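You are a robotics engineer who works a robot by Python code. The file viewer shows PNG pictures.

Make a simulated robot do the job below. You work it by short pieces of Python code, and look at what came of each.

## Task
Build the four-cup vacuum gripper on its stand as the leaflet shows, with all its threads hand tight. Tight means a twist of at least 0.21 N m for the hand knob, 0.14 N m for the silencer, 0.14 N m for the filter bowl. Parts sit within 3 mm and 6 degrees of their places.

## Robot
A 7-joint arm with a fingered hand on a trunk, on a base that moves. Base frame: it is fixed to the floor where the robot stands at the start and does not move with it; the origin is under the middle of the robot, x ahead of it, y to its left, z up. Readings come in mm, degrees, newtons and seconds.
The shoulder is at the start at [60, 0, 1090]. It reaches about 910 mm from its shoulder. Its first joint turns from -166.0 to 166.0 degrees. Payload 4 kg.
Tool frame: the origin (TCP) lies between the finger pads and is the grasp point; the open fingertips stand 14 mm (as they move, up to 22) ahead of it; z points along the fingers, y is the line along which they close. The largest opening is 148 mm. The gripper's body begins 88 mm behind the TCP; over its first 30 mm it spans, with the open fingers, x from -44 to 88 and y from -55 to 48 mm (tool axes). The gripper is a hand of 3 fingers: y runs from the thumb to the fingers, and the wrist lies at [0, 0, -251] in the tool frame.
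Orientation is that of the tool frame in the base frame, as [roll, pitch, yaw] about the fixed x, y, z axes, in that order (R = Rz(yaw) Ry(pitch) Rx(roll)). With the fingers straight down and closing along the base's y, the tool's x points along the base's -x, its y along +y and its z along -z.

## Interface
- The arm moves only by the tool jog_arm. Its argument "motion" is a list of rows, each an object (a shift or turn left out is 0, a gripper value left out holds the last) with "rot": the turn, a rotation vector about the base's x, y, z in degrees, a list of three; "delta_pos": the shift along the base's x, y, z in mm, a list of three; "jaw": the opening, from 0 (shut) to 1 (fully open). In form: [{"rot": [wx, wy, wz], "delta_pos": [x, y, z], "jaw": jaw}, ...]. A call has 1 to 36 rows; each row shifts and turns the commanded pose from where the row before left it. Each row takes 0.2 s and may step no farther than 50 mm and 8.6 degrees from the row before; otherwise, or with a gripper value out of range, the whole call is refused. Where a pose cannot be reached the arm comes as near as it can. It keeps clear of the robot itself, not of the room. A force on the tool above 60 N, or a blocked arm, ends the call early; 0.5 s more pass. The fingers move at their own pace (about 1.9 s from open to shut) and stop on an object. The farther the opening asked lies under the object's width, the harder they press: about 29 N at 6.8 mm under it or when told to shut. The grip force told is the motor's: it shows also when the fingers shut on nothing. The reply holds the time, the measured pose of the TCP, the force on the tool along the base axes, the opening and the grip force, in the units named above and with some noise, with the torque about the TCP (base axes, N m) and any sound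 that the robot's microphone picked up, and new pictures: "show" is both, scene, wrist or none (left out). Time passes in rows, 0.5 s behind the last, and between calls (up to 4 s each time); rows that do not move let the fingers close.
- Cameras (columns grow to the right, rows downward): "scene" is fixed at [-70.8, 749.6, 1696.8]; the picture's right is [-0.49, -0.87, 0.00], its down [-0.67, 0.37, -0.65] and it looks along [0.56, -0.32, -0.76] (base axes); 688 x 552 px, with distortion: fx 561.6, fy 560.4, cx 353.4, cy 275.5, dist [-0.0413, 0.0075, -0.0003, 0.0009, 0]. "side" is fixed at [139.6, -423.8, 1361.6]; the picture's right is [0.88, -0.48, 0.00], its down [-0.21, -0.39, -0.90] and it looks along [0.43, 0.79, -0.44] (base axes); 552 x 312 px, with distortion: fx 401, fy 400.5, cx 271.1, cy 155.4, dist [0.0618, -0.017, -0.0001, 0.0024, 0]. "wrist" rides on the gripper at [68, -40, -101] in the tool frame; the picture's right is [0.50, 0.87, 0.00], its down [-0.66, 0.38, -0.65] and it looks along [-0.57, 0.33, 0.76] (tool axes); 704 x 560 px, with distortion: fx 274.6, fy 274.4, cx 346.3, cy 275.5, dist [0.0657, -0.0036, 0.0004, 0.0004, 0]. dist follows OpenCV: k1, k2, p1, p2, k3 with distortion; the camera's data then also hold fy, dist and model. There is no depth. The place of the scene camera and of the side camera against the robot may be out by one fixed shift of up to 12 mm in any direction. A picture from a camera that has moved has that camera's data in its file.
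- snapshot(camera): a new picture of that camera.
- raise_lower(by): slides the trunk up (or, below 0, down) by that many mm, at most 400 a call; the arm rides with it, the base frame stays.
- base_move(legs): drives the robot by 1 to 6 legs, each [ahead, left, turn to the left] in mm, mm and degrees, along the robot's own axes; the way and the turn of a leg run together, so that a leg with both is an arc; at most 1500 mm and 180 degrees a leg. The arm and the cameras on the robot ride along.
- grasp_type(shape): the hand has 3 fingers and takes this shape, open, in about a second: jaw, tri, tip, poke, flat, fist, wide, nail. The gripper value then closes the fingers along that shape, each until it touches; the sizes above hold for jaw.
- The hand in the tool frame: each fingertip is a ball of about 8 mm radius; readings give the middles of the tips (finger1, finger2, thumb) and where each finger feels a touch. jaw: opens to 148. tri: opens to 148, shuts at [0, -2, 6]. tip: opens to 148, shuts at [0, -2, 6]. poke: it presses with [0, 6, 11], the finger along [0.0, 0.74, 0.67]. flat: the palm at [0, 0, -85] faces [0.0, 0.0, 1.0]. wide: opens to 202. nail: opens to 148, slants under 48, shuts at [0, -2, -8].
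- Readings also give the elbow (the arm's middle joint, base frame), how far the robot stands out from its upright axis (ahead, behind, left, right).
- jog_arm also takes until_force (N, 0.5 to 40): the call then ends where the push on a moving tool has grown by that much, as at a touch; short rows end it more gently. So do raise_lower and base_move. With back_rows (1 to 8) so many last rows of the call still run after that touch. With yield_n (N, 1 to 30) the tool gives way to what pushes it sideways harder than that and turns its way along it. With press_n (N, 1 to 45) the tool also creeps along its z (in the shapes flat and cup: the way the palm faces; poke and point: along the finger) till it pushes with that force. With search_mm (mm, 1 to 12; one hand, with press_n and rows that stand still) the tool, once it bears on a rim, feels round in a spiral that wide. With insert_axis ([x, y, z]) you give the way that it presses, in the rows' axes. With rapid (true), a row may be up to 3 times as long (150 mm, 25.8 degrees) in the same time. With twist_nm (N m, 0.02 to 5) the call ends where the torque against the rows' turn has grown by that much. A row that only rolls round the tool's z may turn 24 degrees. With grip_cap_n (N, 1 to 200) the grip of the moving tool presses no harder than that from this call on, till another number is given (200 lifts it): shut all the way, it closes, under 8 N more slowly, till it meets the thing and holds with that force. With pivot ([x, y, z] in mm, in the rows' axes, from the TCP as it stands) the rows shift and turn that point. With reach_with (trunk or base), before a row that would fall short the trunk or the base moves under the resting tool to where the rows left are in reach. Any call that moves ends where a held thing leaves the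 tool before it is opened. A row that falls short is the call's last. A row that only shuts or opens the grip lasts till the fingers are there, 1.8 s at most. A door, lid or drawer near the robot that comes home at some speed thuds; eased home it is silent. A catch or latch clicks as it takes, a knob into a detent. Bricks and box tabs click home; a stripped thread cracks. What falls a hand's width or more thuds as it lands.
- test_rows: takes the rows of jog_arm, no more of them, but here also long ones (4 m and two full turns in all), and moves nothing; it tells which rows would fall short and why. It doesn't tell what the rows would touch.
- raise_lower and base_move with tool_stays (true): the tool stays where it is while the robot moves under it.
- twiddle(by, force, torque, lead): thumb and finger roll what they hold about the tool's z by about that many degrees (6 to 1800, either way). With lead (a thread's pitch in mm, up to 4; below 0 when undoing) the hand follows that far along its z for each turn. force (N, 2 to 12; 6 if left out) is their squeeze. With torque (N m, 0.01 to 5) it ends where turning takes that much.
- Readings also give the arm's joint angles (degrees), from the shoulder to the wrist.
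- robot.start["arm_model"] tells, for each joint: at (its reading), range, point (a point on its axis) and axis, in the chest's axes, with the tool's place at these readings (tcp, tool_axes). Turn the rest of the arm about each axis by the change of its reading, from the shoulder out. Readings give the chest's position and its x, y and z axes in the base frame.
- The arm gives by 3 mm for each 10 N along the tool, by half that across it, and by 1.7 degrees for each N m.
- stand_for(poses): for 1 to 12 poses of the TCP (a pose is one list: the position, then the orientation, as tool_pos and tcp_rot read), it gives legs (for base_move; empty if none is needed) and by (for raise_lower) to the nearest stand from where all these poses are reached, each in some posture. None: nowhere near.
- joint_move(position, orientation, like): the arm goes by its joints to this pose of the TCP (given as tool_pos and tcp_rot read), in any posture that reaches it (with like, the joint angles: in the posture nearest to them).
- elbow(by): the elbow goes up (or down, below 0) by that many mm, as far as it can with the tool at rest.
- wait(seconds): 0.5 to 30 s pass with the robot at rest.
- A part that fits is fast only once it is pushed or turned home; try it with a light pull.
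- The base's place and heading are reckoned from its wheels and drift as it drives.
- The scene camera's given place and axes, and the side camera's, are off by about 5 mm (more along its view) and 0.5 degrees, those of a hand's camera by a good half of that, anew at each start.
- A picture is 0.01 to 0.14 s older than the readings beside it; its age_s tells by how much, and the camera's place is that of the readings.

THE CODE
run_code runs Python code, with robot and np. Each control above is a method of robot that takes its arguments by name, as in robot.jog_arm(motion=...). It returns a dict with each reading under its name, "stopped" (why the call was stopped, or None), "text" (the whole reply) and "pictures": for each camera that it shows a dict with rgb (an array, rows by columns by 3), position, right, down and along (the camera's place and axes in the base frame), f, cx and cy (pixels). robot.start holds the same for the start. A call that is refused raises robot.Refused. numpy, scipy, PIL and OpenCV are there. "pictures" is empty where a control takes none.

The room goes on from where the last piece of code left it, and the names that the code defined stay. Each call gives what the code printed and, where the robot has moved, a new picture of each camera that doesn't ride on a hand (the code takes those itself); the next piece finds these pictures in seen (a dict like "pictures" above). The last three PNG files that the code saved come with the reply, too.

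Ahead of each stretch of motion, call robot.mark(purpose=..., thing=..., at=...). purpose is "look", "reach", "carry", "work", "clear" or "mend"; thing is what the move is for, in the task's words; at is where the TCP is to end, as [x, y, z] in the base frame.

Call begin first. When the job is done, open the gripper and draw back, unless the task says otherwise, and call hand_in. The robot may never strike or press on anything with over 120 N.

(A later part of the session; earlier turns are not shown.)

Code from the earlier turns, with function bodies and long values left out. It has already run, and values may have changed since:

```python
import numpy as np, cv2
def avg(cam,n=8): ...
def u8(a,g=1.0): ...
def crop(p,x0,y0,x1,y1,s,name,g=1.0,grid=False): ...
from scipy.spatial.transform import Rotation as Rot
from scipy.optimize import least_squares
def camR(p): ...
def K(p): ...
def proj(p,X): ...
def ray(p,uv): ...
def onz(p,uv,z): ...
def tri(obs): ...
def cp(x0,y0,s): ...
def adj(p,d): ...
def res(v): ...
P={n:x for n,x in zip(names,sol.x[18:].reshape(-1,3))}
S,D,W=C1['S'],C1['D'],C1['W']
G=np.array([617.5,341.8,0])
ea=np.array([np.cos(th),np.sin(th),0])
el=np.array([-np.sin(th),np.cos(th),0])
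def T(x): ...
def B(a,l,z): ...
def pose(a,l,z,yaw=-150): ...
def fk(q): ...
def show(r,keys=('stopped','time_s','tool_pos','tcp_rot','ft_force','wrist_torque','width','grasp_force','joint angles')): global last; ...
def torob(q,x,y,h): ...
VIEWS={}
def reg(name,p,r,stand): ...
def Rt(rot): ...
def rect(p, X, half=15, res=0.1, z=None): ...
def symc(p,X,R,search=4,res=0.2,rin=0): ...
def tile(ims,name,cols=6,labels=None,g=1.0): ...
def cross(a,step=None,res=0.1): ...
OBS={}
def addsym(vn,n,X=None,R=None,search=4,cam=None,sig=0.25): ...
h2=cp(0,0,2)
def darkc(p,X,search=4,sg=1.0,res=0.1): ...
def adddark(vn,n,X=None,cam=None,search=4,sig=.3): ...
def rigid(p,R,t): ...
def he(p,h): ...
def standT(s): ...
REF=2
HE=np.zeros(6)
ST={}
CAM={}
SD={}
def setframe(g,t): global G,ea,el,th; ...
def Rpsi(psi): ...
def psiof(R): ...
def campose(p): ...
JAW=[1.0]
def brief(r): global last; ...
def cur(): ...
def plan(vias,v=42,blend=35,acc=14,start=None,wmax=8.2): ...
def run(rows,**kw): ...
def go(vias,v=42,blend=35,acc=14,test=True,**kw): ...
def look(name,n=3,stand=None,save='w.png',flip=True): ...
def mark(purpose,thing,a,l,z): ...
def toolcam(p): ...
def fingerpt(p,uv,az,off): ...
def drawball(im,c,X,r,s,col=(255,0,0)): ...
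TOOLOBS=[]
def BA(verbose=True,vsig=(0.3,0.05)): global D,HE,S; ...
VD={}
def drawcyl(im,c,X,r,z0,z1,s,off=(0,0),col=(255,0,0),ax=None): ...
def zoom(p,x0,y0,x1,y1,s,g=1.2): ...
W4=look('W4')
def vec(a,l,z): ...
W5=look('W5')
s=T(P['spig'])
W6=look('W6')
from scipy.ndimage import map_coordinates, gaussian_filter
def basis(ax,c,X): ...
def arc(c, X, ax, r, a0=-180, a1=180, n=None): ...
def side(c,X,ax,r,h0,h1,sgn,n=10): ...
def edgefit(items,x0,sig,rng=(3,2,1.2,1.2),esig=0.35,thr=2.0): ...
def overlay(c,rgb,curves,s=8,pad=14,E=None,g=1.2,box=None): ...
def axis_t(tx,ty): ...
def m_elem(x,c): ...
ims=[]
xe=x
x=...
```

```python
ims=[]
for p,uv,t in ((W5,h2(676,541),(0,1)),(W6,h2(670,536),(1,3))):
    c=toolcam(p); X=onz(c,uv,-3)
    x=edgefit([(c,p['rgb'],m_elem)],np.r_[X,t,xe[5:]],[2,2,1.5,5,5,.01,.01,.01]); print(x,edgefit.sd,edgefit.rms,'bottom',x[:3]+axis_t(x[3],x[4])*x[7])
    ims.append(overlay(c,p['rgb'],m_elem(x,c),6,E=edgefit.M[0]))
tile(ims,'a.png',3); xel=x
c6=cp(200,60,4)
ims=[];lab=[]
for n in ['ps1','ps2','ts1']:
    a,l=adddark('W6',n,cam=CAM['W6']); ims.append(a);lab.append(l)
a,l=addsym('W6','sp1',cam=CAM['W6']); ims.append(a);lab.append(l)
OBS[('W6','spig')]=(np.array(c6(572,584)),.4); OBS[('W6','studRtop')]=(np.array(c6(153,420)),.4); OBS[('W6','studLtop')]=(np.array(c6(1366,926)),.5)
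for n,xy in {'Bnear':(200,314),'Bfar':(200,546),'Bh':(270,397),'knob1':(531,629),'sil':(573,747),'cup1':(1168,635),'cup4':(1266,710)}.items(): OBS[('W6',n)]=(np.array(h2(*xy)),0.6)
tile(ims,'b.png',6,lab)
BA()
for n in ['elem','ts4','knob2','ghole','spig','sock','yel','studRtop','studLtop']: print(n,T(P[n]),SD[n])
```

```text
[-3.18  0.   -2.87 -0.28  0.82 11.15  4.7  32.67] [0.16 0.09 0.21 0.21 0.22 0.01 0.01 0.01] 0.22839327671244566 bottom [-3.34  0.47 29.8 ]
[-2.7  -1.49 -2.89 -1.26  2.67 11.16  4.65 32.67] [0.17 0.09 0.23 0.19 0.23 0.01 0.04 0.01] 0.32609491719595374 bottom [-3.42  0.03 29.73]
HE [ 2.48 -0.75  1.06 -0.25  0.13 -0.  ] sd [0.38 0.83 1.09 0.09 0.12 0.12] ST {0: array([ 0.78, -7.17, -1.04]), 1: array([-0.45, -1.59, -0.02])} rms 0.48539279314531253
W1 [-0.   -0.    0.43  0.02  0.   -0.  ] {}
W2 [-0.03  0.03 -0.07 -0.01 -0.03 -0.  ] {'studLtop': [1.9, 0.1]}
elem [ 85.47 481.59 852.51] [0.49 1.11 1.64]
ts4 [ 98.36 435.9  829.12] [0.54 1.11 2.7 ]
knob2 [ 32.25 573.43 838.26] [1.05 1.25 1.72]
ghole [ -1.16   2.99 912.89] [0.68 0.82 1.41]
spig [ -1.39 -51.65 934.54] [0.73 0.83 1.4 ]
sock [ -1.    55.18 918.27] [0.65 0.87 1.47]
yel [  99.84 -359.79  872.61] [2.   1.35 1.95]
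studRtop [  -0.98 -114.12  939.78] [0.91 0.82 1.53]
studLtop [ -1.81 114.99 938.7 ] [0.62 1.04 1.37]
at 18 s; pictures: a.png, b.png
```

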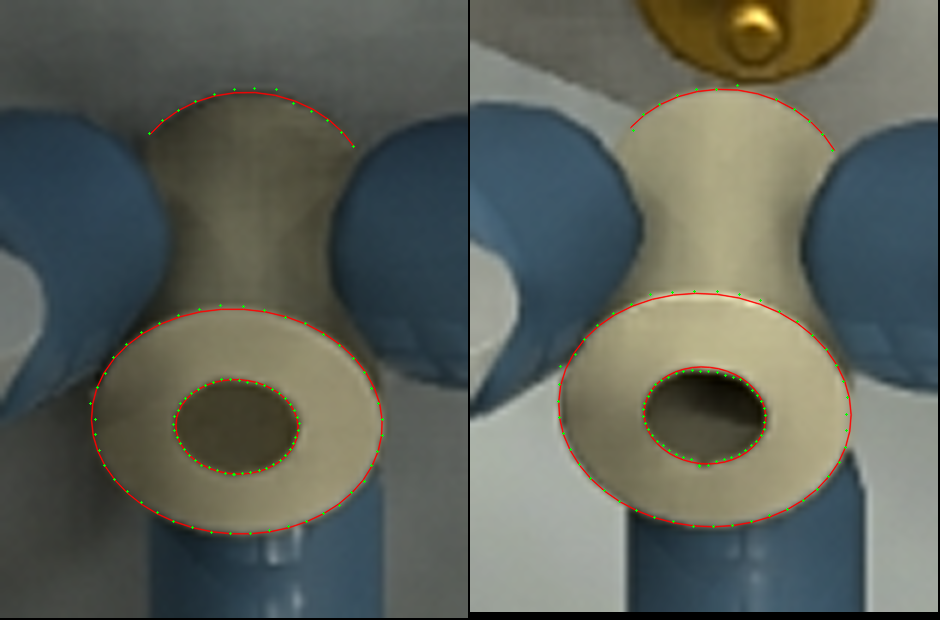

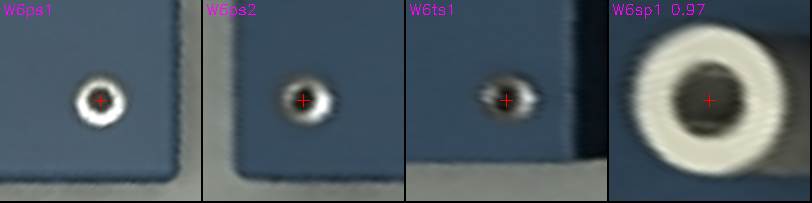

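```python
EQZ=[['ts1','ts2','ts3','ts4'],['ps1','ps2','ps3','ps4'],['sp1','sp2','sp3','sp4'],['cup1','cup2','cup3','cup4'],['A1','A2','Bfar','Bnear'],['Ah','Bh'],['studRtop','studLtop'],['knob1','knob2'],['hs1','hs2','hs3'],['ghole','studRbase','studLbase']]
EXTRA=[]  # functions of (getpoint) -> residuals
def BA(verbose=True,vsig=(0.35,0.04)):
    global HE,S,D
    vs=sorted({v for v,n in OBS}); cnt={}
    for v,n in OBS: cnt[n]=cnt.get(n,0)+1
    eq=[[n for n in g if n in cnt] for g in EQZ]
    ns=[n for n in cnt if cnt[n]>1 or any(n in g and len(g)>1 for g in eq)]; sts=sorted({VIEWS[v]['stand'] for v in vs}-{-1,REF})
    iv={v:6+3*len(sts)+6*i for i,v in enumerate(vs)}; o=6+3*len(sts)+6*len(vs); ip={n:o+3*i for i,n in enumerate(ns)}
    byv={v:[(n,)+OBS[(v,n)] for n in ns if (v,n) in OBS] for v in vs}
    tob=[(VIEWS[v],campose(VIEWS[v])[0]+campose(VIEWS[v])[1]@X,uv,sg) for v,X,uv,sg in TOOLOBS]
    def cam(x,v):
        p=VIEWS[v]
        if p['stand']>=0:
            p=he(p,x[:6])
            if p['stand']!=REF: k=6+3*sts.index(p['stand']); p=rigid(p,*standT(x[k:k+3]))
        return adj(p,x[iv[v]:iv[v]+6])
    cache={}
    def f(x):
        r=[x[:3]/2.5,x[3:6]/.3]
        for i in range(len(sts)): r.append(x[6+3*i:9+3*i]/[20,20,2])
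        k0=x[:6].tobytes()
        if k0 not in cache: cache[k0]=np.concatenate([(proj(he(p,x[:6]),X)[0]-uv)/sg for p,X,uv,sg in tob])
        r.append(cache[k0])
        for g in eq:
            if len(g)>1: z=np.array([x[ip[n]+2] for n in g]); r.append((z-z.mean())/.15)
        for e_ in EXTRA: r.append(np.atleast_1d(e_(lambda n:x[ip[n]:ip[n]+3])))
        for v in vs:
            r.append(x[iv[v]:iv[v]+6]/(np.array([20,20,10,.5,.5,1.5]) if VIEWS[v]['stand']<0 else np.repeat(vsig,3)))
            if byv[v]:
                X=np.array([x[ip[n]:ip[n]+3] for n,_,_ in byv[v]]); key=(v,x[:6+3*len(sts)].tobytes(),x[iv[v]:iv[v]+6].tobytes(),X.tobytes())
                if key not in cache: cache[key]=((proj(cam(x,v),X)-np.array([u for _,u,_ in byv[v]]))/np.array([s for _,_,s in byv[v]])[:,None]).ravel()
                r.append(cache[key])
        return np.concatenate(r)
    x0=np.r_[HE,np.concatenate([ST.get(s,np.zeros(3)) for s in sts]),np.concatenate([VD.get(v,np.zeros(6)) for v in vs]),np.concatenate([P[n] for n in ns])]
    s=least_squares(f,x0,x_scale='jac',max_nfev=8); s=least_squares(f,s.x,loss='soft_l1',f_scale=1.5,x_scale='jac',max_nfev=8)
    x=s.x; HE=x[:6].copy(); CAM.update({v:cam(x,v) for v in vs}); S,D=CAM['S'],CAM['D']
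    for v in vs: VD[v]=x[iv[v]:iv[v]+6].copy()
    for i,k in enumerate(sts): ST[k]=x[6+3*i:9+3*i].copy()
    sd=np.sqrt(np.diag(np.linalg.pinv(s.jac.T@s.jac)))
    for n in ns: P[n]=x[ip[n]:ip[n]+3].copy(); SD[n]=sd[ip[n]:ip[n]+3]
    print('HE',HE,'sd',sd[:6],'ST',ST,'rms',np.std(s.fun))
    if verbose:
        for v in vs:
            bad={n:np.round(proj(CAM[v],P[n])[0]-u,1).tolist() for n,u,sg in byv[v] if np.abs(proj(CAM[v],P[n])[0]-u).max()>2*sg}
            if bad or (VIEWS[v]['stand']>=0 and np.abs(VD[v][:3]).max()>.3): print(v,VD[v],bad)
adddark('W5','ts4',cam=CAM['W5'])
BA()
for n in SD: print(n,T(P[n]),SD[n])
# element standing on the table, seen in W3, W4 and the scene camera
def m_e2(x,c):
    ax=np.array([0,0,-1.]); X=x[:3]
    return [arc(c,X,ax,x[3]),arc(c,X,ax,x[4]),arc(c,X+ax*x[5],ax,x[3],-55,55)]
x=edgefit([(CAM[v],VIEWS[v]['rgb'],m_e2) for v in ('W3','W4','S')],np.r_[P['elem'],11.1,4.7,32],[2,2,2,1,1,2],rng=(1.5,1.2)); print(T(x[:3]),x[3:],edgefit.sd,edgefit.rms)
```

```text
HE [ 2.37 -0.71  1.11 -0.24  0.17  0.02] sd [0.35 0.81 1.09 0.08 0.1  0.1 ] ST {0: array([ 0.88, -7.34, -1.  ]), 1: array([-0.39, -1.56, -0.03])} rms 0.47778699665458385
W1 [-0.   -0.    0.55  0.01  0.   -0.  ] {}
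W2 [ 0.04  0.02 -0.12 -0.01 -0.02 -0.01] {'studLtop': [1.9, 0.0]}
W3 [-0.21  0.3  -0.08  0.01  0.01 -0.01] {'ts4': [0.6, 0.1]}
A1 [ -66.53 -391.25  884.38] [1.63 1.2  1.49]
A2 [-117.86 -277.77  884.39] [1.33 1.04 1.49]
Ah [ -91.85 -334.9   836.77] [1.54 1.13 1.64]
Bfar [ 185.42 -220.91  884.4 ] [1.57 1.21 1.48]
Bnear [  62.5  -210.81  884.41] [1.26 1.03 1.48]
Bh [ 124.04 -215.43  836.79] [1.44 1.14 1.64]
gauge [ 100.37 -420.06  864.33] [2.13 1.42 1.81]
yel [  99.52 -359.44  872.72] [1.92 1.35 1.73]
studRtop [  -0.72 -114.13  939.2 ] [0.85 0.83 1.34]
studRbase [  -2.7  -114.14  912.89] [1.18 1.08 1.38]
spig [ -1.43 -51.57 934.62] [0.73 0.83 1.39]
ghole [ -1.19   3.09 912.9 ] [0.65 0.81 1.37]
sock [ -1.06  55.25 918.39] [0.62 0.87 1.46]
studLtop [ -1.98 114.83 939.15] [0.57 1.02 1.33]
studLbase [ -2.82 114.55 912.87] [0.93 1.14 1.38]
ps1 [-48.81 -87.29 831.89] [0.81 0.8  1.46]
ps2 [-49.12  87.96 831.88] [0.61 0.83 1.46]
hs1 [  78.7  -337.48  840.54] [1.78 1.31 1.67]
hs2 [  78.62 -443.51  840.52] [2.07 1.45 1.67]
hs3 [ 122.56 -336.9   840.53] [1.87 1.37 1.67]
bowl [ 253.52 -168.39  866.69] [1.86 1.52 1.86]
sil [329.39   3.   863.42] [2.5  2.4  2.35]
knob1 [238.17 -60.25 838.03] [1.28 1.32 1.48]
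knob2 [ 32.31 573.49 838.05] [0.91 1.17 1.48]
elem [ 85.43 481.6  852.65] [0.47 1.04 1.43]
cup1 [ 39.98 281.01 870.45] [0.65 1.12 1.45]
cup2 [-53.93 305.8  870.47] [0.9  1.12 1.46]
cup3 [  6.99 406.4  870.44] [0.93 1.16 1.46]
cup4 [ 65.12 403.8  870.43] [0.79 1.21 1.46]
sp1 [-58.   245.04 840.62] [0.54 0.86 1.43]
sp2 [-54.59 354.94 840.63] [0.77 1.02 1.44]
sp3 [-53.48 401.62 840.61] [0.79 1.04 1.44]
sp4 [ 58.32 342.64 840.63] [0.64 1.06 1.44]
ts1 [-101.2   203.78  829.53] [0.59 0.82 1.48]
ts2 [-101.85  435.68  829.52] [0.77 1.03 1.48]
ts3 [ 98.77 204.42 829.53] [0.73 1.1  1.48]
ts4 [ 98.22 435.93 829.52] [0.42 0.97 1.49]
ps3 [ 47.34 -87.93 831.88] [0.98 1.   1.47]
ps4 [ 47.01  88.22 831.88] [0.82 1.07 1.47]
[ 85.55 481.74 852.48] [10.95  4.59 31.78] [0.03 0.06 0.09 0.03 0.02 0.16] 0.2617410415813785
at 18 s; pictures: none, as the robot has not moved
```

```python
DN=np.array([0,0,-1.]); UP=-DN
def m_spig(x,c):
    X=np.r_[x[:2],x[2]]
    return [arc(c,X,UP,x[3],100,260),arc(c,np.r_[x[:2],x[4]],UP,x[3],-70,70),arc(c,np.r_[x[:2],x[5]],UP,x[6],100,260,7)]
s=P['spig']
def m_disc(x,c): return m_spig(x,c)[:2]
x=edgefit([(CAM[v],VIEWS[v]['rgb'],m_disc) for v in ('W1','W2','W6','S')],[s[0],s[1],919,13,912.9,932,3.5],[2,2,2,2,.5,2,1],rng=(3,2,1.2)); print(T(x[:3]),x[3:],edgefit.sd,edgefit.rms)
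ims=[overlay(CAM[v],VIEWS[v]['rgb'],m_spig(x,CAM[v]),10,pad=6,E=E,g=1) for v,E in zip(('W1','W2','W6','S'),edgefit.M)]
xs=x
c=toolcam(W6); X=onz(c,h2(670,536),-4.3)
x=edgefit([(c,W6['rgb'],m_elem)],np.r_[X,-1,2.5,10.97,4.6,31.8],[2,2,1,5,5,.01,.01,.01]); print(x,edgefit.sd,edgefit.rms,'bottom',x[:3]+axis_t(x[3],x[4])*x[7]); xel=x
tile(ims,'a.png',4)
```

```text
[ -1.   -51.73 918.56] [ 14.12 913.52 932.     3.5 ] [0.07 0.05 0.24 0.06 0.3  2.   1.  ] 0.3897204718034608
[-1.34 -2.16 -4.65 -1.08  2.57 10.97  4.57 31.8 ] [0.17 0.09 0.22 0.19 0.23 0.01 0.03 0.01] 0.31798132994192424 bottom [-1.94 -0.74 27.11]
at 18 s; pictures: none, as the robot has not moved
```

View /workdir/runs/start0/a.png

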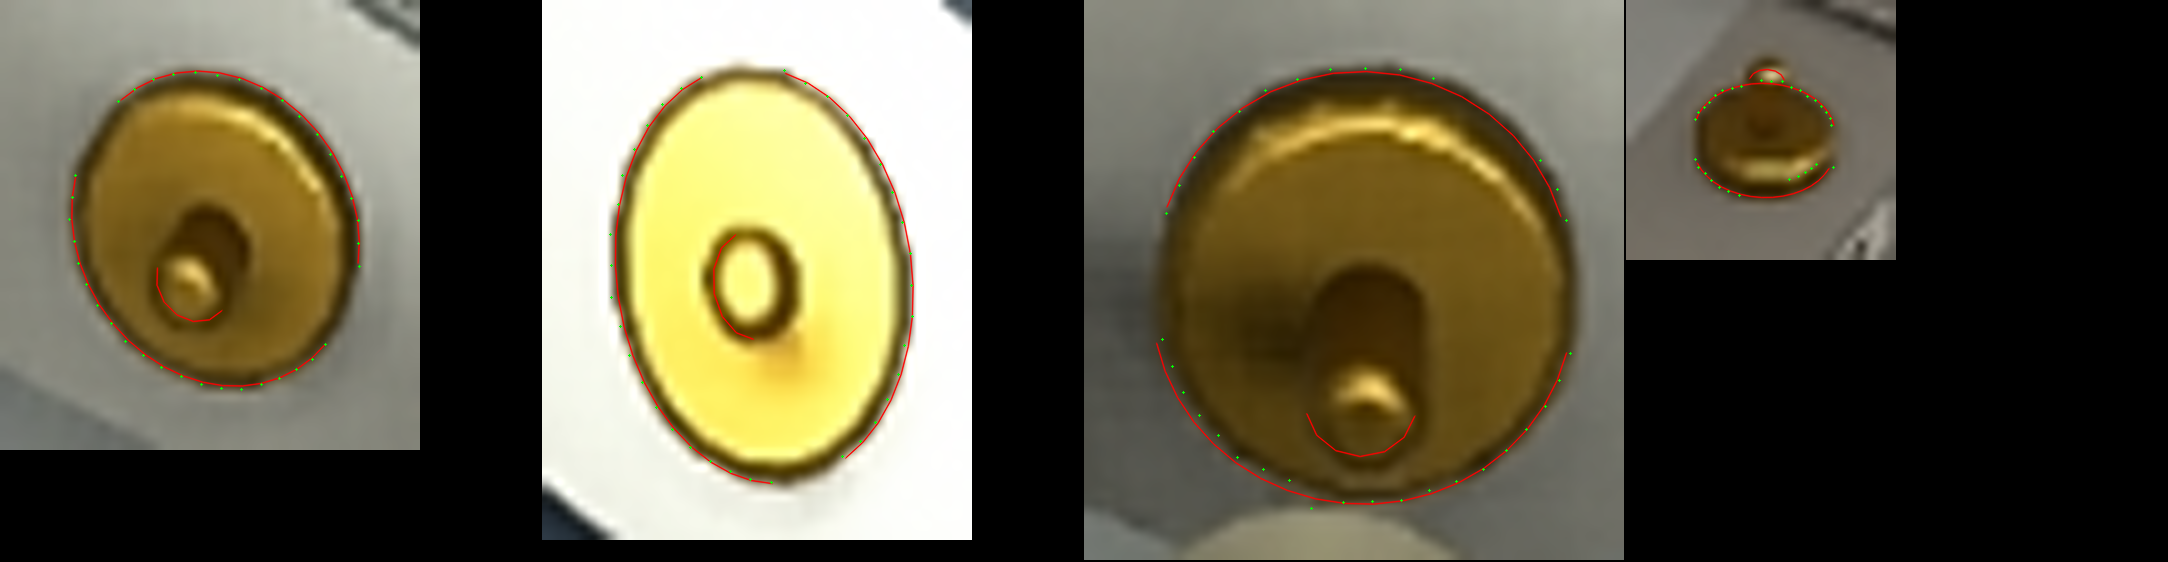

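```python
def aim(Xt,axt,target,psi):
    R=Rpsi(psi); a=R@(axt/np.linalg.norm(axt)); v=np.cross(a,DN); s=np.linalg.norm(v)
    if s>1e-9: R=Rot.from_rotvec(v/s*np.arcsin(s)).as_matrix()@R
    return np.array(target)-R@Xt,R
def rows_to(p,R,v=20,acc=8,jaw=None,start=None,wmax=6,lat_first=0):
    p0,R0=start or cur(); d=np.array(p)-p0; w=np.degrees(Rot.from_matrix(R@R0.T).as_rotvec())
    L=max(np.linalg.norm(d),np.linalg.norm(w)*v/wmax); n=1
    while True:
        k=np.arange(n); st=np.minimum(v,acc*np.minimum(k+.8,n-k-.4))
        if st.sum()>=L: break
        n+=1
    s=np.r_[0,np.cumsum(st)]/st.sum(); sl=np.minimum(1,s/lat_first) if lat_first else s
    rows=[]
    for i in range(n):
        f=s[i+1]-s[i]; fl=sl[i+1]-sl[i]
        r={'delta_pos':[round(float(x),3) for x in (d[0]*fl,d[1]*fl,d[2]*f)],'rot':[round(float(x),3) for x in w*fl]}
        if jaw is not None: r['jaw']=float(JAW[0]+(jaw/148-JAW[0])*s[i+1])
        rows.append(r)
    return rows
SPIG=B(-1.1,-51.7,0)
ax=axis_t(xel[3],xel[4]); Xb=xel[:3]+ax*31.8
p,R=aim(Xb,ax,SPIG+[0,0,938.5],-5)
run(rows_to(p,R,v=14,acc=7))
W7=look('W7')
c=toolcam(W7); x=edgefit([(c,W7['rgb'],m_elem)],xel,[2,2,.5,5,5,.01,.01,.01]); xel=x
ax=axis_t(x[3],x[4]); Xb=x[:3]+ax*31.8
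print(x,'bottom',T(W7['tp']+W7['R']@Xb),'axis',np.degrees([W7['R']@ax@ea,W7['R']@ax@el]))
def m_d2(x,c): return [arc(c,np.r_[x[:2],913.5],UP,14.12,-75,75)]
y=edgefit([(CAM['W7'],W7['rgb'],m_d2)],SPIG[:2],[2,2]); print('disc',T(np.r_[y,0]),edgefit.sd)
tile([overlay(CAM['W7'],W7['rgb'],m_d2(y,CAM['W7'])+[W7['tp']+q@W7['R'].T for q in m_elem(x,c)],8)],'a.png')
```

```text
t=18.8 T=[ -0.95 -47.4  963.9 ] psi=-5.3 tilt=[-0.91 -2.22] F=[-0.46 -0.21  0.1 ] M=[-0.02, 0.0, 0.0] w=19.3 g=7.0 q=[-21.5, 13.7, -37.3, 138.1, 11.2, 31.8, -108.5] trunk=5.0  ['touch: [[9.2, 1.9, 4.5], [-8.8, 3.1, 4.6], [0.1, -12.5, 5.8]]', "joints allow a turn about the tool's z of: [340.0, -70.0]"]
W7 camTCP [ -1.63 -48.7  963.75] psi -5.22 tilt [-0.92 -2.22] tips [[13.4, 6.9, 5.2], [-13.2, 6.5, 5.1], [-0.5, -18.1, 5.6]]
[-1.34 -2.37 -4.57 -0.51  2.1  10.98  4.55 31.8 ] bottom [ -0.56 -51.1  936.59] axis [-0.22 -0.17]
disc [ -1.75 -52.29   0.  ] [0.07 0.07]
at 19 s; pictures: scene, side, w.png, a.png
```

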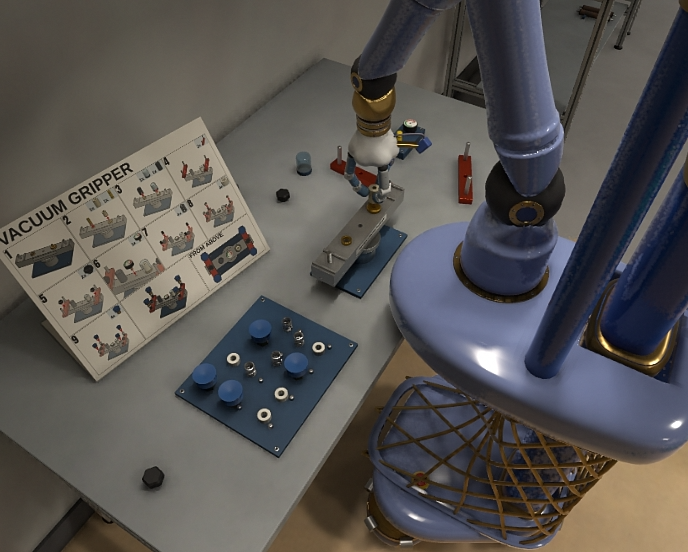

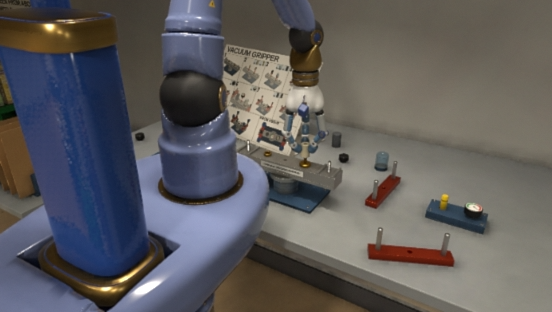

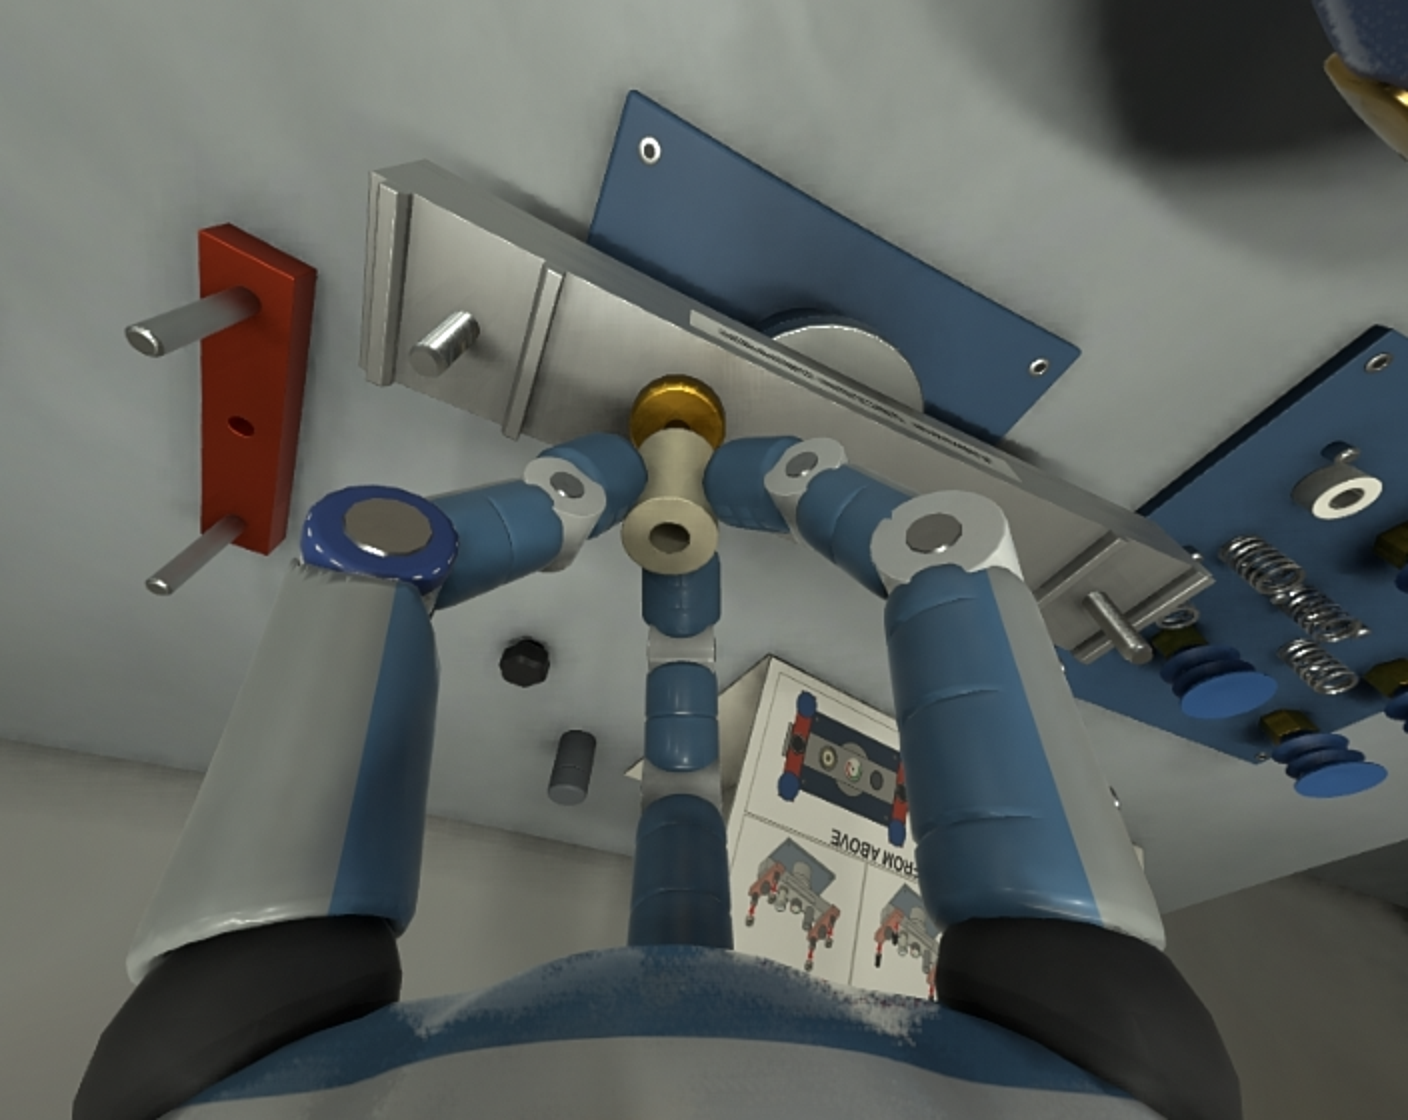

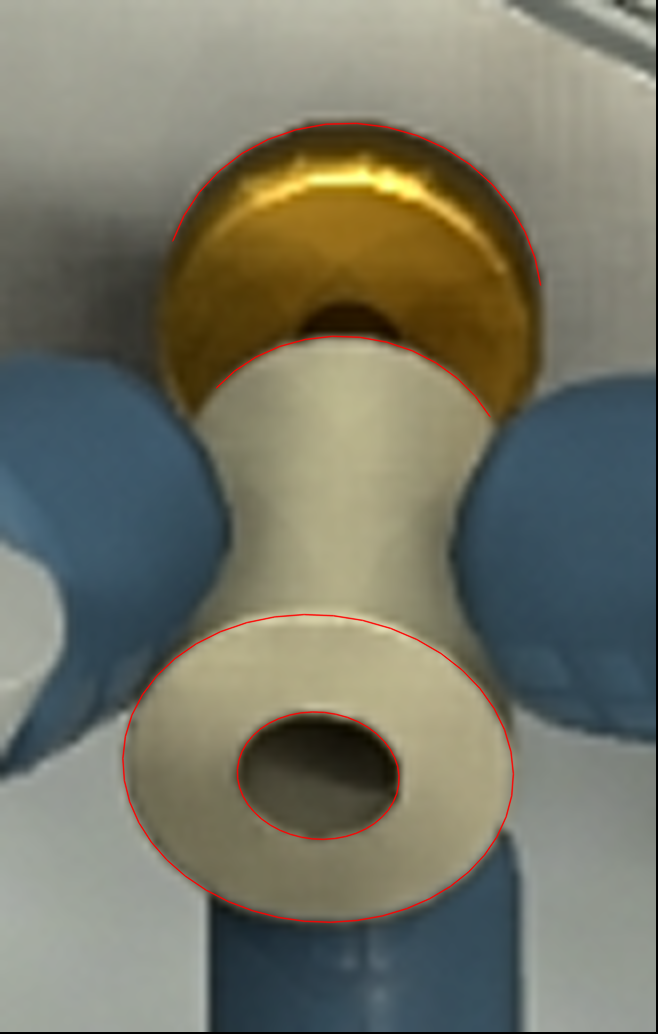

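```python
ims=[];lab=[]
for n in ['ps1','ps2','ts1']:
    a,l=adddark('W7',n,cam=CAM['W7']); ims.append(a);lab.append(l)
a,l=addsym('W7','sp1',cam=CAM['W7']); ims.append(a);lab.append(l)
for n,xy in {'Bnear':(143,343),'Bfar':(158,586),'Bh':(241,426),'studRtop':(426,362),'studLtop':(1141,655)}.items(): OBS[('W7',n)]=(np.array(h2(*xy)),0.6)
tile(ims,'b.png',6,lab)
BA(vsig=(1.0,0.08))
for v in VD: print(v,VD[v],(T(VIEWS[v]['tool_pos'])-T(campose(VIEWS[v])[0])) if v[0]=='W' else '', T(G+VD[v][:3]))
for n in ['ghole','spig','sock','studRtop','studLtop','elem','ts1']: print(n,T(P[n]),SD[n])
```

```text
HE [ 2.37 -0.56  1.17 -0.19  0.16  0.04] sd [0.37 0.83 1.1  0.11 0.12 0.12] ST {0: array([ 0.68, -7.44, -0.99]), 1: array([-0.42, -1.6 , -0.04])} rms 0.45863557287566875
W1 [-0.   -0.    0.98 -0.02 -0.01 -0.  ] {}
W2 [ 0.01  0.05 -0.25 -0.01 -0.05 -0.  ] {'studLtop': [1.9, 0.2]}
W3 [-0.29  0.49 -0.44  0.    0.02 -0.03] {}
W4 [ 0.14 -0.39  0.32  0.   -0.02  0.03] {}
W6 [ 0.05 -0.31 -0.45  0.03  0.03  0.02] {}
W7 [-0.06  0.31  0.22  0.02  0.04 -0.01] {}
D [-3.   -2.55  6.42 -0.35  0.06 -1.14]  [-3.86 -0.8   6.42]
S [14.44 -4.29 -3.57 -0.21  0.28 -1.08]  [ 10.6  -10.7   -3.57]
W0 [ 0.   -0.02 -0.25 -0.01 -0.02 -0.  ] [ 0.08  0.09 -0.24] [-0.01 -0.02 -0.25]
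W1 [-0.   -0.    0.98 -0.02 -0.01 -0.  ] [-0.47 -0.29  1.75] [-0.   -0.    0.98]
W2 [ 0.01  0.05 -0.25 -0.01 -0.05 -0.  ] [ 1.9   0.51 -0.24] [ 0.04  0.04 -0.25]
W3 [-0.29  0.49 -0.44  0.    0.02 -0.03] [ 1.6   1.49 -0.62] [-0.02  0.57 -0.44]
W4 [ 0.14 -0.39  0.32  0.   -0.02  0.03] [1.91 1.   0.05] [-0.06 -0.41  0.32]
W6 [ 0.05 -0.31 -0.45  0.03  0.03  0.02] [-0.3   0.57  0.46] [-0.11 -0.3  -0.45]
W5 [ 0.11 -0.1  -0.02 -0.   -0.   -0.  ] [1.78 0.36 1.23] [ 0.05 -0.14 -0.02]
W7 [-0.06  0.31  0.22  0.02  0.04 -0.01] [0.68 1.3  0.15] [0.1  0.3  0.22]
ghole [ -1.18   3.01 912.56] [0.81 0.93 1.52]
spig [ -1.4  -51.75 934.21] [0.9  0.96 1.52]
sock [ -1.03  55.23 918.05] [0.76 0.98 1.61]
studRtop [  -0.94 -114.34  939.01] [1.04 0.98 1.47]
studLtop [ -1.83 114.91 938.98] [0.67 1.11 1.46]
elem [ 85.42 481.64 852.7 ] [0.72 1.35 1.72]
ts1 [-101.24  203.87  829.17] [0.75 0.94 1.7 ]
at 19 s; pictures: b.png
```

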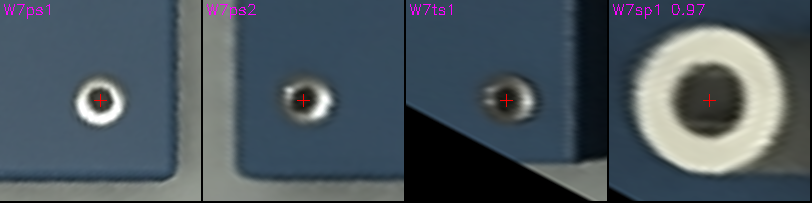

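```python
rows=[{'delta_pos':vec(-0.9,-1.0,-0.3)}]+[{'delta_pos':vec(0,0,-2)}]*2+[{'delta_pos':vec(0,0,-4)}]*3+[{'delta_pos':vec(0,0,-1.5)}]*4
run(rows,until_force=4)
W8=look('W8')
c=toolcam(W8); x=edgefit([(c,W8['rgb'],m_elem)],xel,[2,2,1.5,5,5,.01,.01,.01])
ax=axis_t(x[3],x[4]); Xb=x[:3]+ax*31.8
print(x,'bottom',T(W8['tp']+W8['R']@Xb),'axis',np.degrees([W8['R']@ax@ea,W8['R']@ax@el]))
```

```text
t=21.2 T=[  0.15 -50.17 946.4 ] psi=-5.3 tilt=[-0.81 -2.23] F=[-1.06  0.35  0.5 ] M=[-0.02, 0.02, 0.0] w=19.8 g=9.8 q=[-18.2, 17.0, -34.4, 138.6, 15.2, 28.4, -112.4] trunk=4.0 stopped in row 10: the force on the tool changed by as much as was asked; the commanded pose now lies on the row's line, as far along as the tool got ['touch: [[10.0, 3.8, 5.8], [-8.8, 3.1, 5.4], [-0.1, -13.3, 5.1]]', "joints allow a turn about the tool's z of: [340.0, -140.0]", "stopped in row 10: the force on the tool changed by as much as was asked; the commanded pose now lies on the row's line, as far along as the tool got"]
W8 camTCP [ -1.22 -49.86 946.23] psi -5.12 tilt [-0.9 -2.1] tips [[13.4, 6.9, 5.2], [-13.2, 6.5, 5.1], [0.1, -17.4, 4.5]]
[-0.93 -2.13 -5.17 -1.31  2.26 10.98  4.55 31.8 ] bottom [ -0.07 -51.85 919.66] axis [0.6  0.02]
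at 21 s; pictures: scene, side, w.png
```

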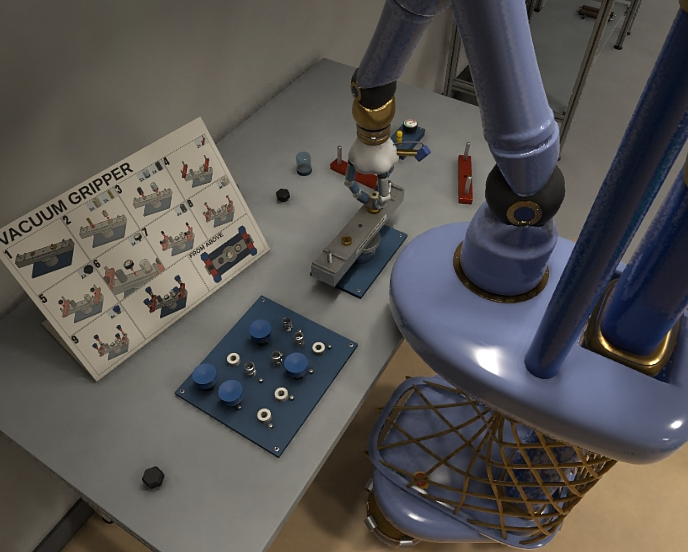

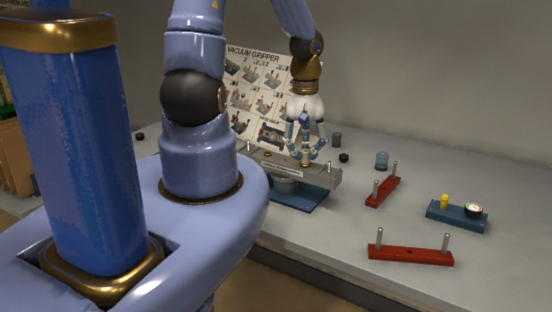

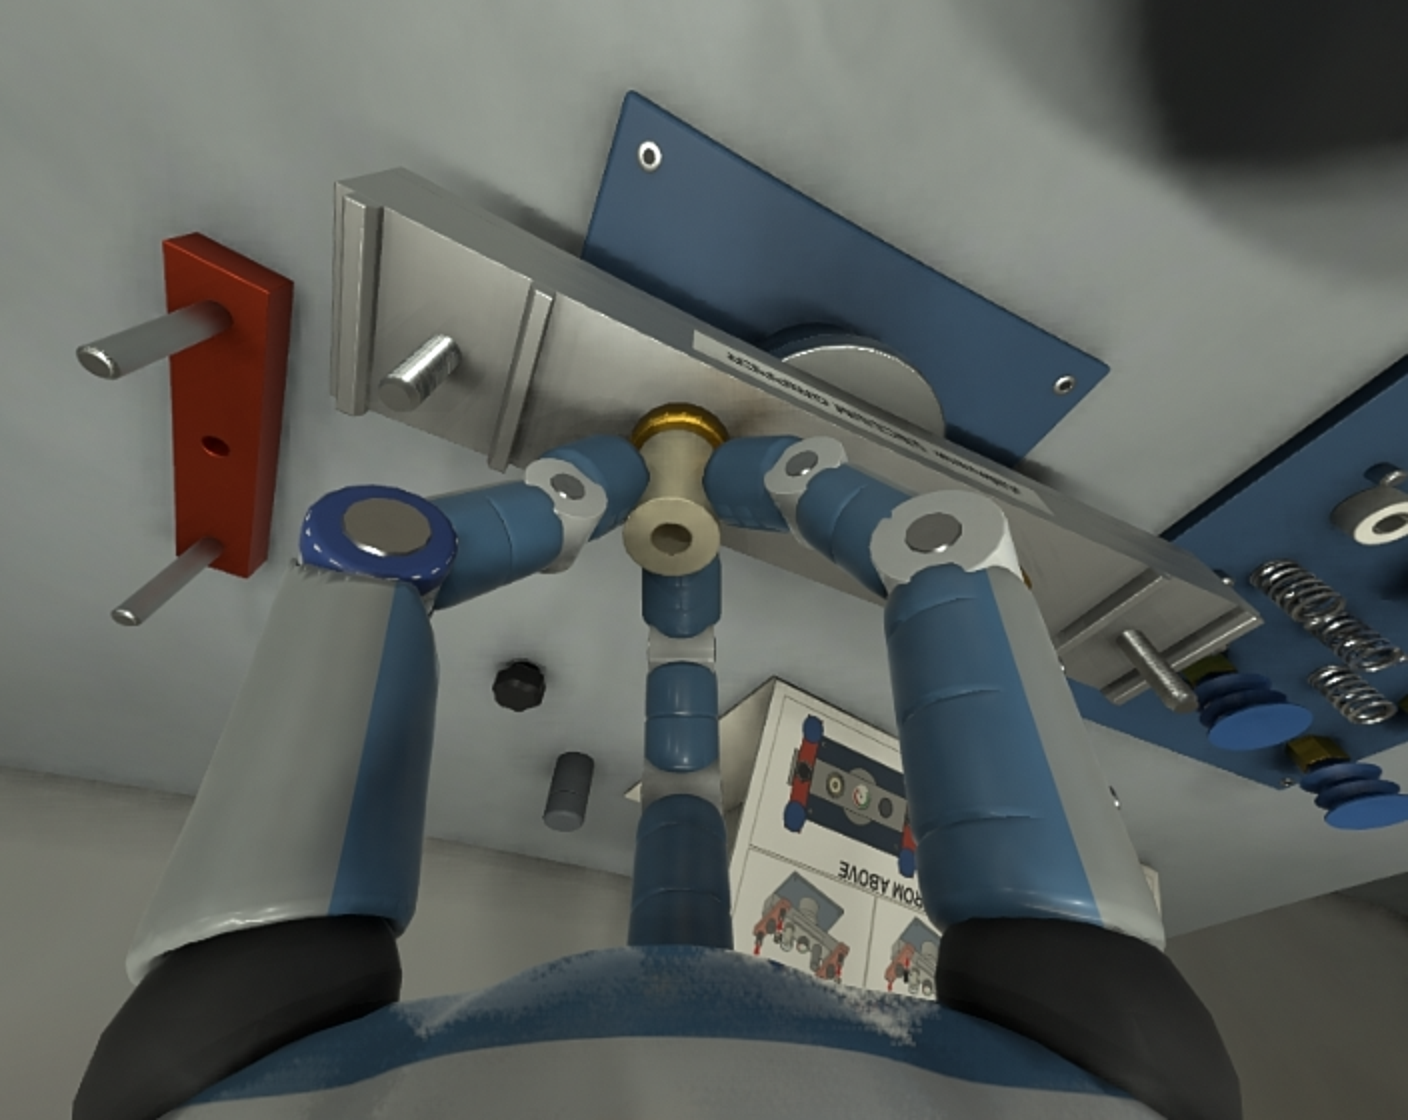

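```python
y=T(P['yel']); q=T(W8['tp'])
mark('clear','filter element',q[0],q[1],990)
run([{'jaw':38/148}])
mark('reach','yellow nozzle',y[0],y[1],868)
go([(q[0],q[1],1000,-5,38),(y[0]-15,y[1]+50,975,-40,36),(y[0],y[1],922,-45,34)],blend=[25,70])
W9=look('W9')
```

```text
t=22.6 T=[  1.77 -49.92 946.2 ] psi=-5.3 tilt=[-0.81 -2.23] F=[-0.28 -0.3   0.3 ] M=[-0.01, 0.04, -0.01] w=38.2 g=0.1 q=[-18.1, 17.2, -34.3, 138.4, 15.3, 28.5, -112.4] trunk=4.0  ['mean force: [-0.84, -0.04, 0.39]', "joints allow a turn about the tool's z of: [340.0, -140.0]"]
t=25.4 T=[  99.69 -359.59  921.8 ] psi=-44.7 tilt=[-0.64  0.21] F=[-0.54 -0.16 -0.9 ] M=[-0.01, 0.02, 0.02] w=34.6 g=0.1 q=[23.2, 53.8, -36.4, 81.4, 34.7, 56.8, -112.1] trunk=4.0  ["joints allow a turn about the tool's z of: [300.0, -120.0]"]
W9 camTCP [  99.67 -359.03  920.88] psi -44.68 tilt [-0.4   0.26] tips [[22.2, 12.9, 6.1], [-22.1, 12.9, 6.0], [0.4, -24.7, 6.1]]
at 25 s; pictures: scene, side, w.png
```

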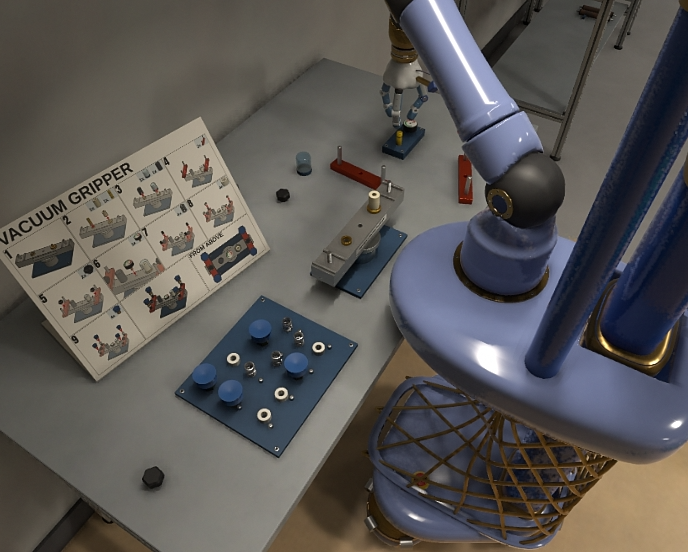

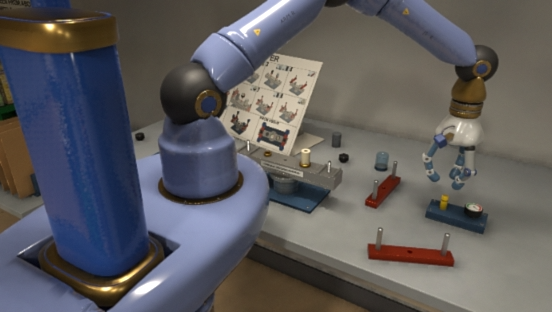

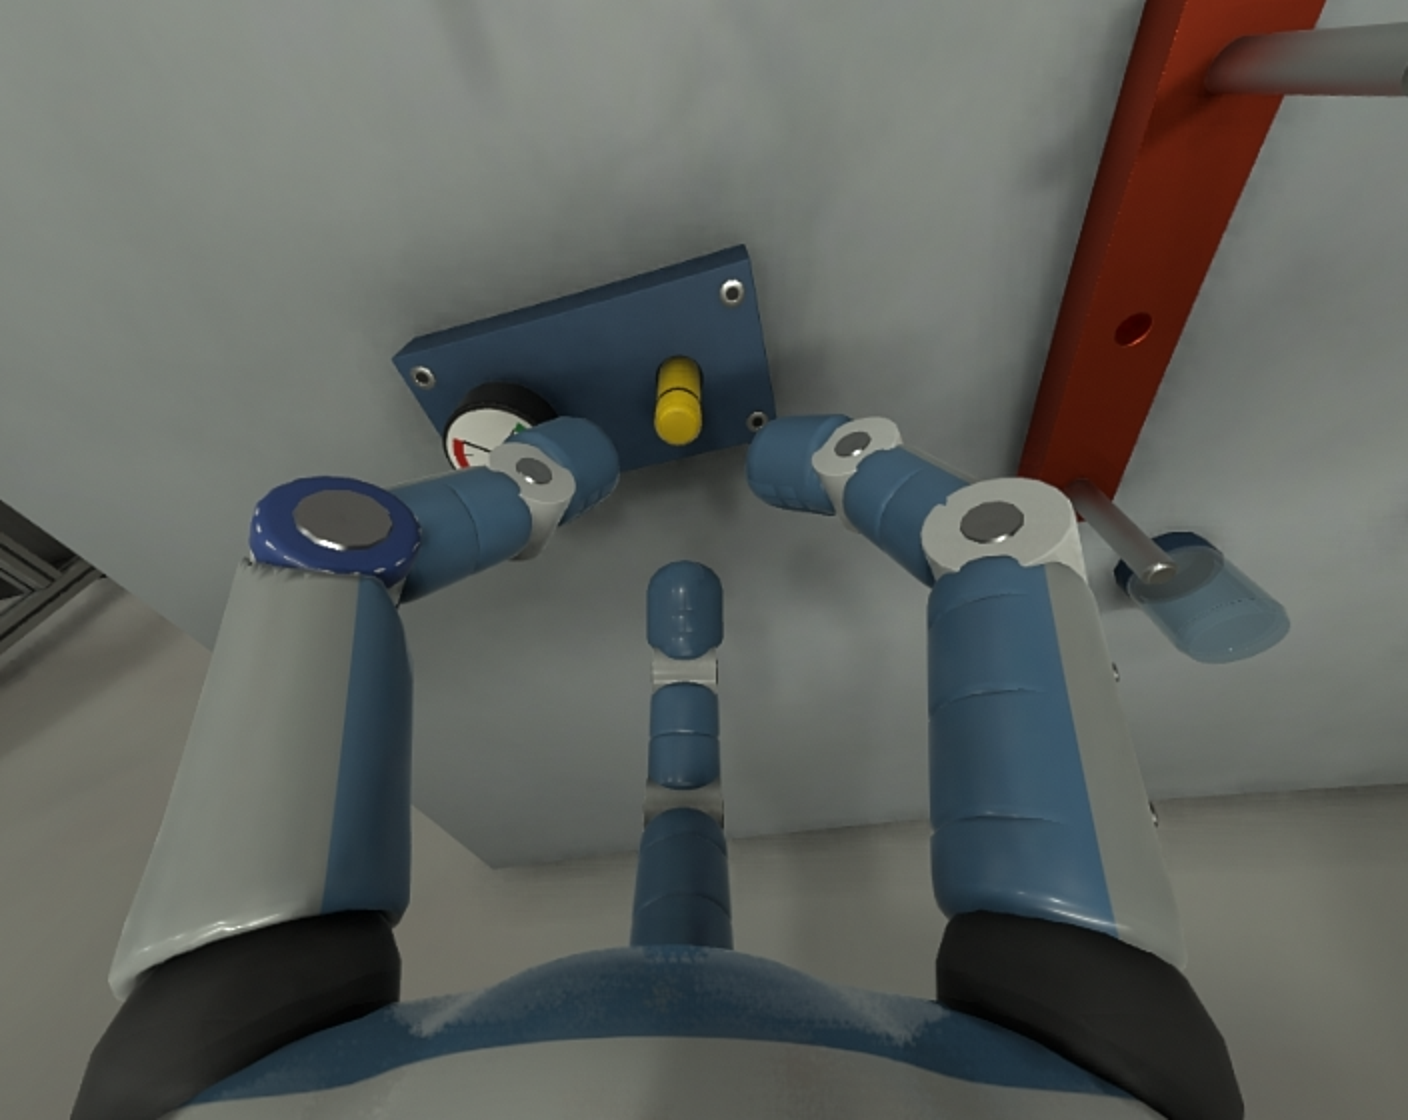

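```python
ims=[];lab=[]
for n in ['hs1','hs2','hs3']:
    a,l=adddark('W9',n,cam=CAM['W9'],search=5,sig=.3); ims.append(a);lab.append(l)
for n in ['ps1','ps2']:
    a,l=adddark('W8',n,cam=CAM['W8'],sig=.3); ims.append(a);lab.append(l)
for n,xy in {'Bfar':(1160,574),'Bh':(1133,329),'yel':(677,426)}.items(): OBS[('W9',n)]=(np.array(h2(*xy)),0.5)
for n,xy in {'Bnear':(95,361),'Bfar':(122,619),'Bh':(215,446),'studRtop':(395,398),'studLtop':(1186,704)}.items(): OBS[('W8',n)]=(np.array(h2(*xy)),0.6)
tile(ims,'b.png',6,lab)
BA(vsig=(0.4,0.05))
for n in ['ghole','spig','sock','studRtop','studLtop','yel','hs1','gauge','Bh','Bfar','Bnear','bowl']: print(n,T(P[n]),SD[n])
def m_noz(x,c):
    X=x[:3]; ax=np.array([np.radians(x[4]),np.radians(x[5]),-1.])
    return [arc(c,X+ax*1.0,ax,x[3],100,260),side(c,X,ax,x[3],3,30,1),side(c,X,ax,x[3],3,30,-1)]
vs=('W9','S','D','W0')
x=edgefit([(CAM[v],VIEWS[v]['rgb'],m_noz) for v in vs],np.r_[P['yel'],6.5,0,0],[1,1,1,1,2,2],rng=(2,1.2)); print(T(x[:3]),x[3:],edgefit.sd,edgefit.rms)
tile([overlay(CAM[v],VIEWS[v]['rgb'],m_noz(x,CAM[v]),10,pad=10,E=E,g=1.2) for v,E in zip(vs,edgefit.M)],'a.png',4)
```

```text
HE [ 2.54 -0.84  0.64 -0.2   0.11  0.05] sd [0.33 0.78 1.01 0.07 0.08 0.07] ST {0: array([ 0.83, -7.32, -1.01]), 1: array([-0.42, -1.72, -0.02])} rms 0.5255359629503239
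W1 [-0.   -0.    0.66  0.01  0.   -0.  ] {}
W2 [ 0.02 -0.04 -0.11 -0.02 -0.03  0.  ] {'studLtop': [2.0, 0.1]}
W3 [-0.22  0.33 -0.12  0.01  0.02 -0.01] {}
W7 [-0.13  0.16  0.44  0.02  0.01  0.  ] {}
W8 [ 0.06  0.09 -0.74 -0.01  0.01 -0.03] {}
ghole [ -1.76   2.63 913.08] [0.53 0.67 1.32]
spig [ -2.02 -52.03 934.8 ] [0.6  0.67 1.35]
sock [ -1.56  54.8  918.53] [0.54 0.76 1.42]
studRtop [  -1.56 -114.63  939.76] [0.68 0.59 1.28]
studLtop [ -2.44 114.36 939.72] [0.47 0.95 1.27]
yel [  98.91 -360.49  872.74] [1.11 0.63 1.55]
hs1 [  76.46 -337.36  841.16] [0.88 0.57 1.4 ]
gauge [  99.02 -420.42  864.68] [1.62 0.87 1.62]
Bh [ 123.57 -216.26  836.16] [0.81 0.72 1.29]
Bfar [ 185.02 -221.41  885.25] [0.92 0.8  1.24]
Bnear [  61.58 -211.13  885.2 ] [0.84 0.65 1.25]
bowl [ 252.54 -169.03  866.94] [1.57 1.15 1.77]
[  97.64 -359.98  875.43] [ 6.77  0.61 -0.21] [0.19 0.08 0.24 0.06 0.94 0.34] 0.2830454693612466
at 25 s; pictures: b.png, a.png
```

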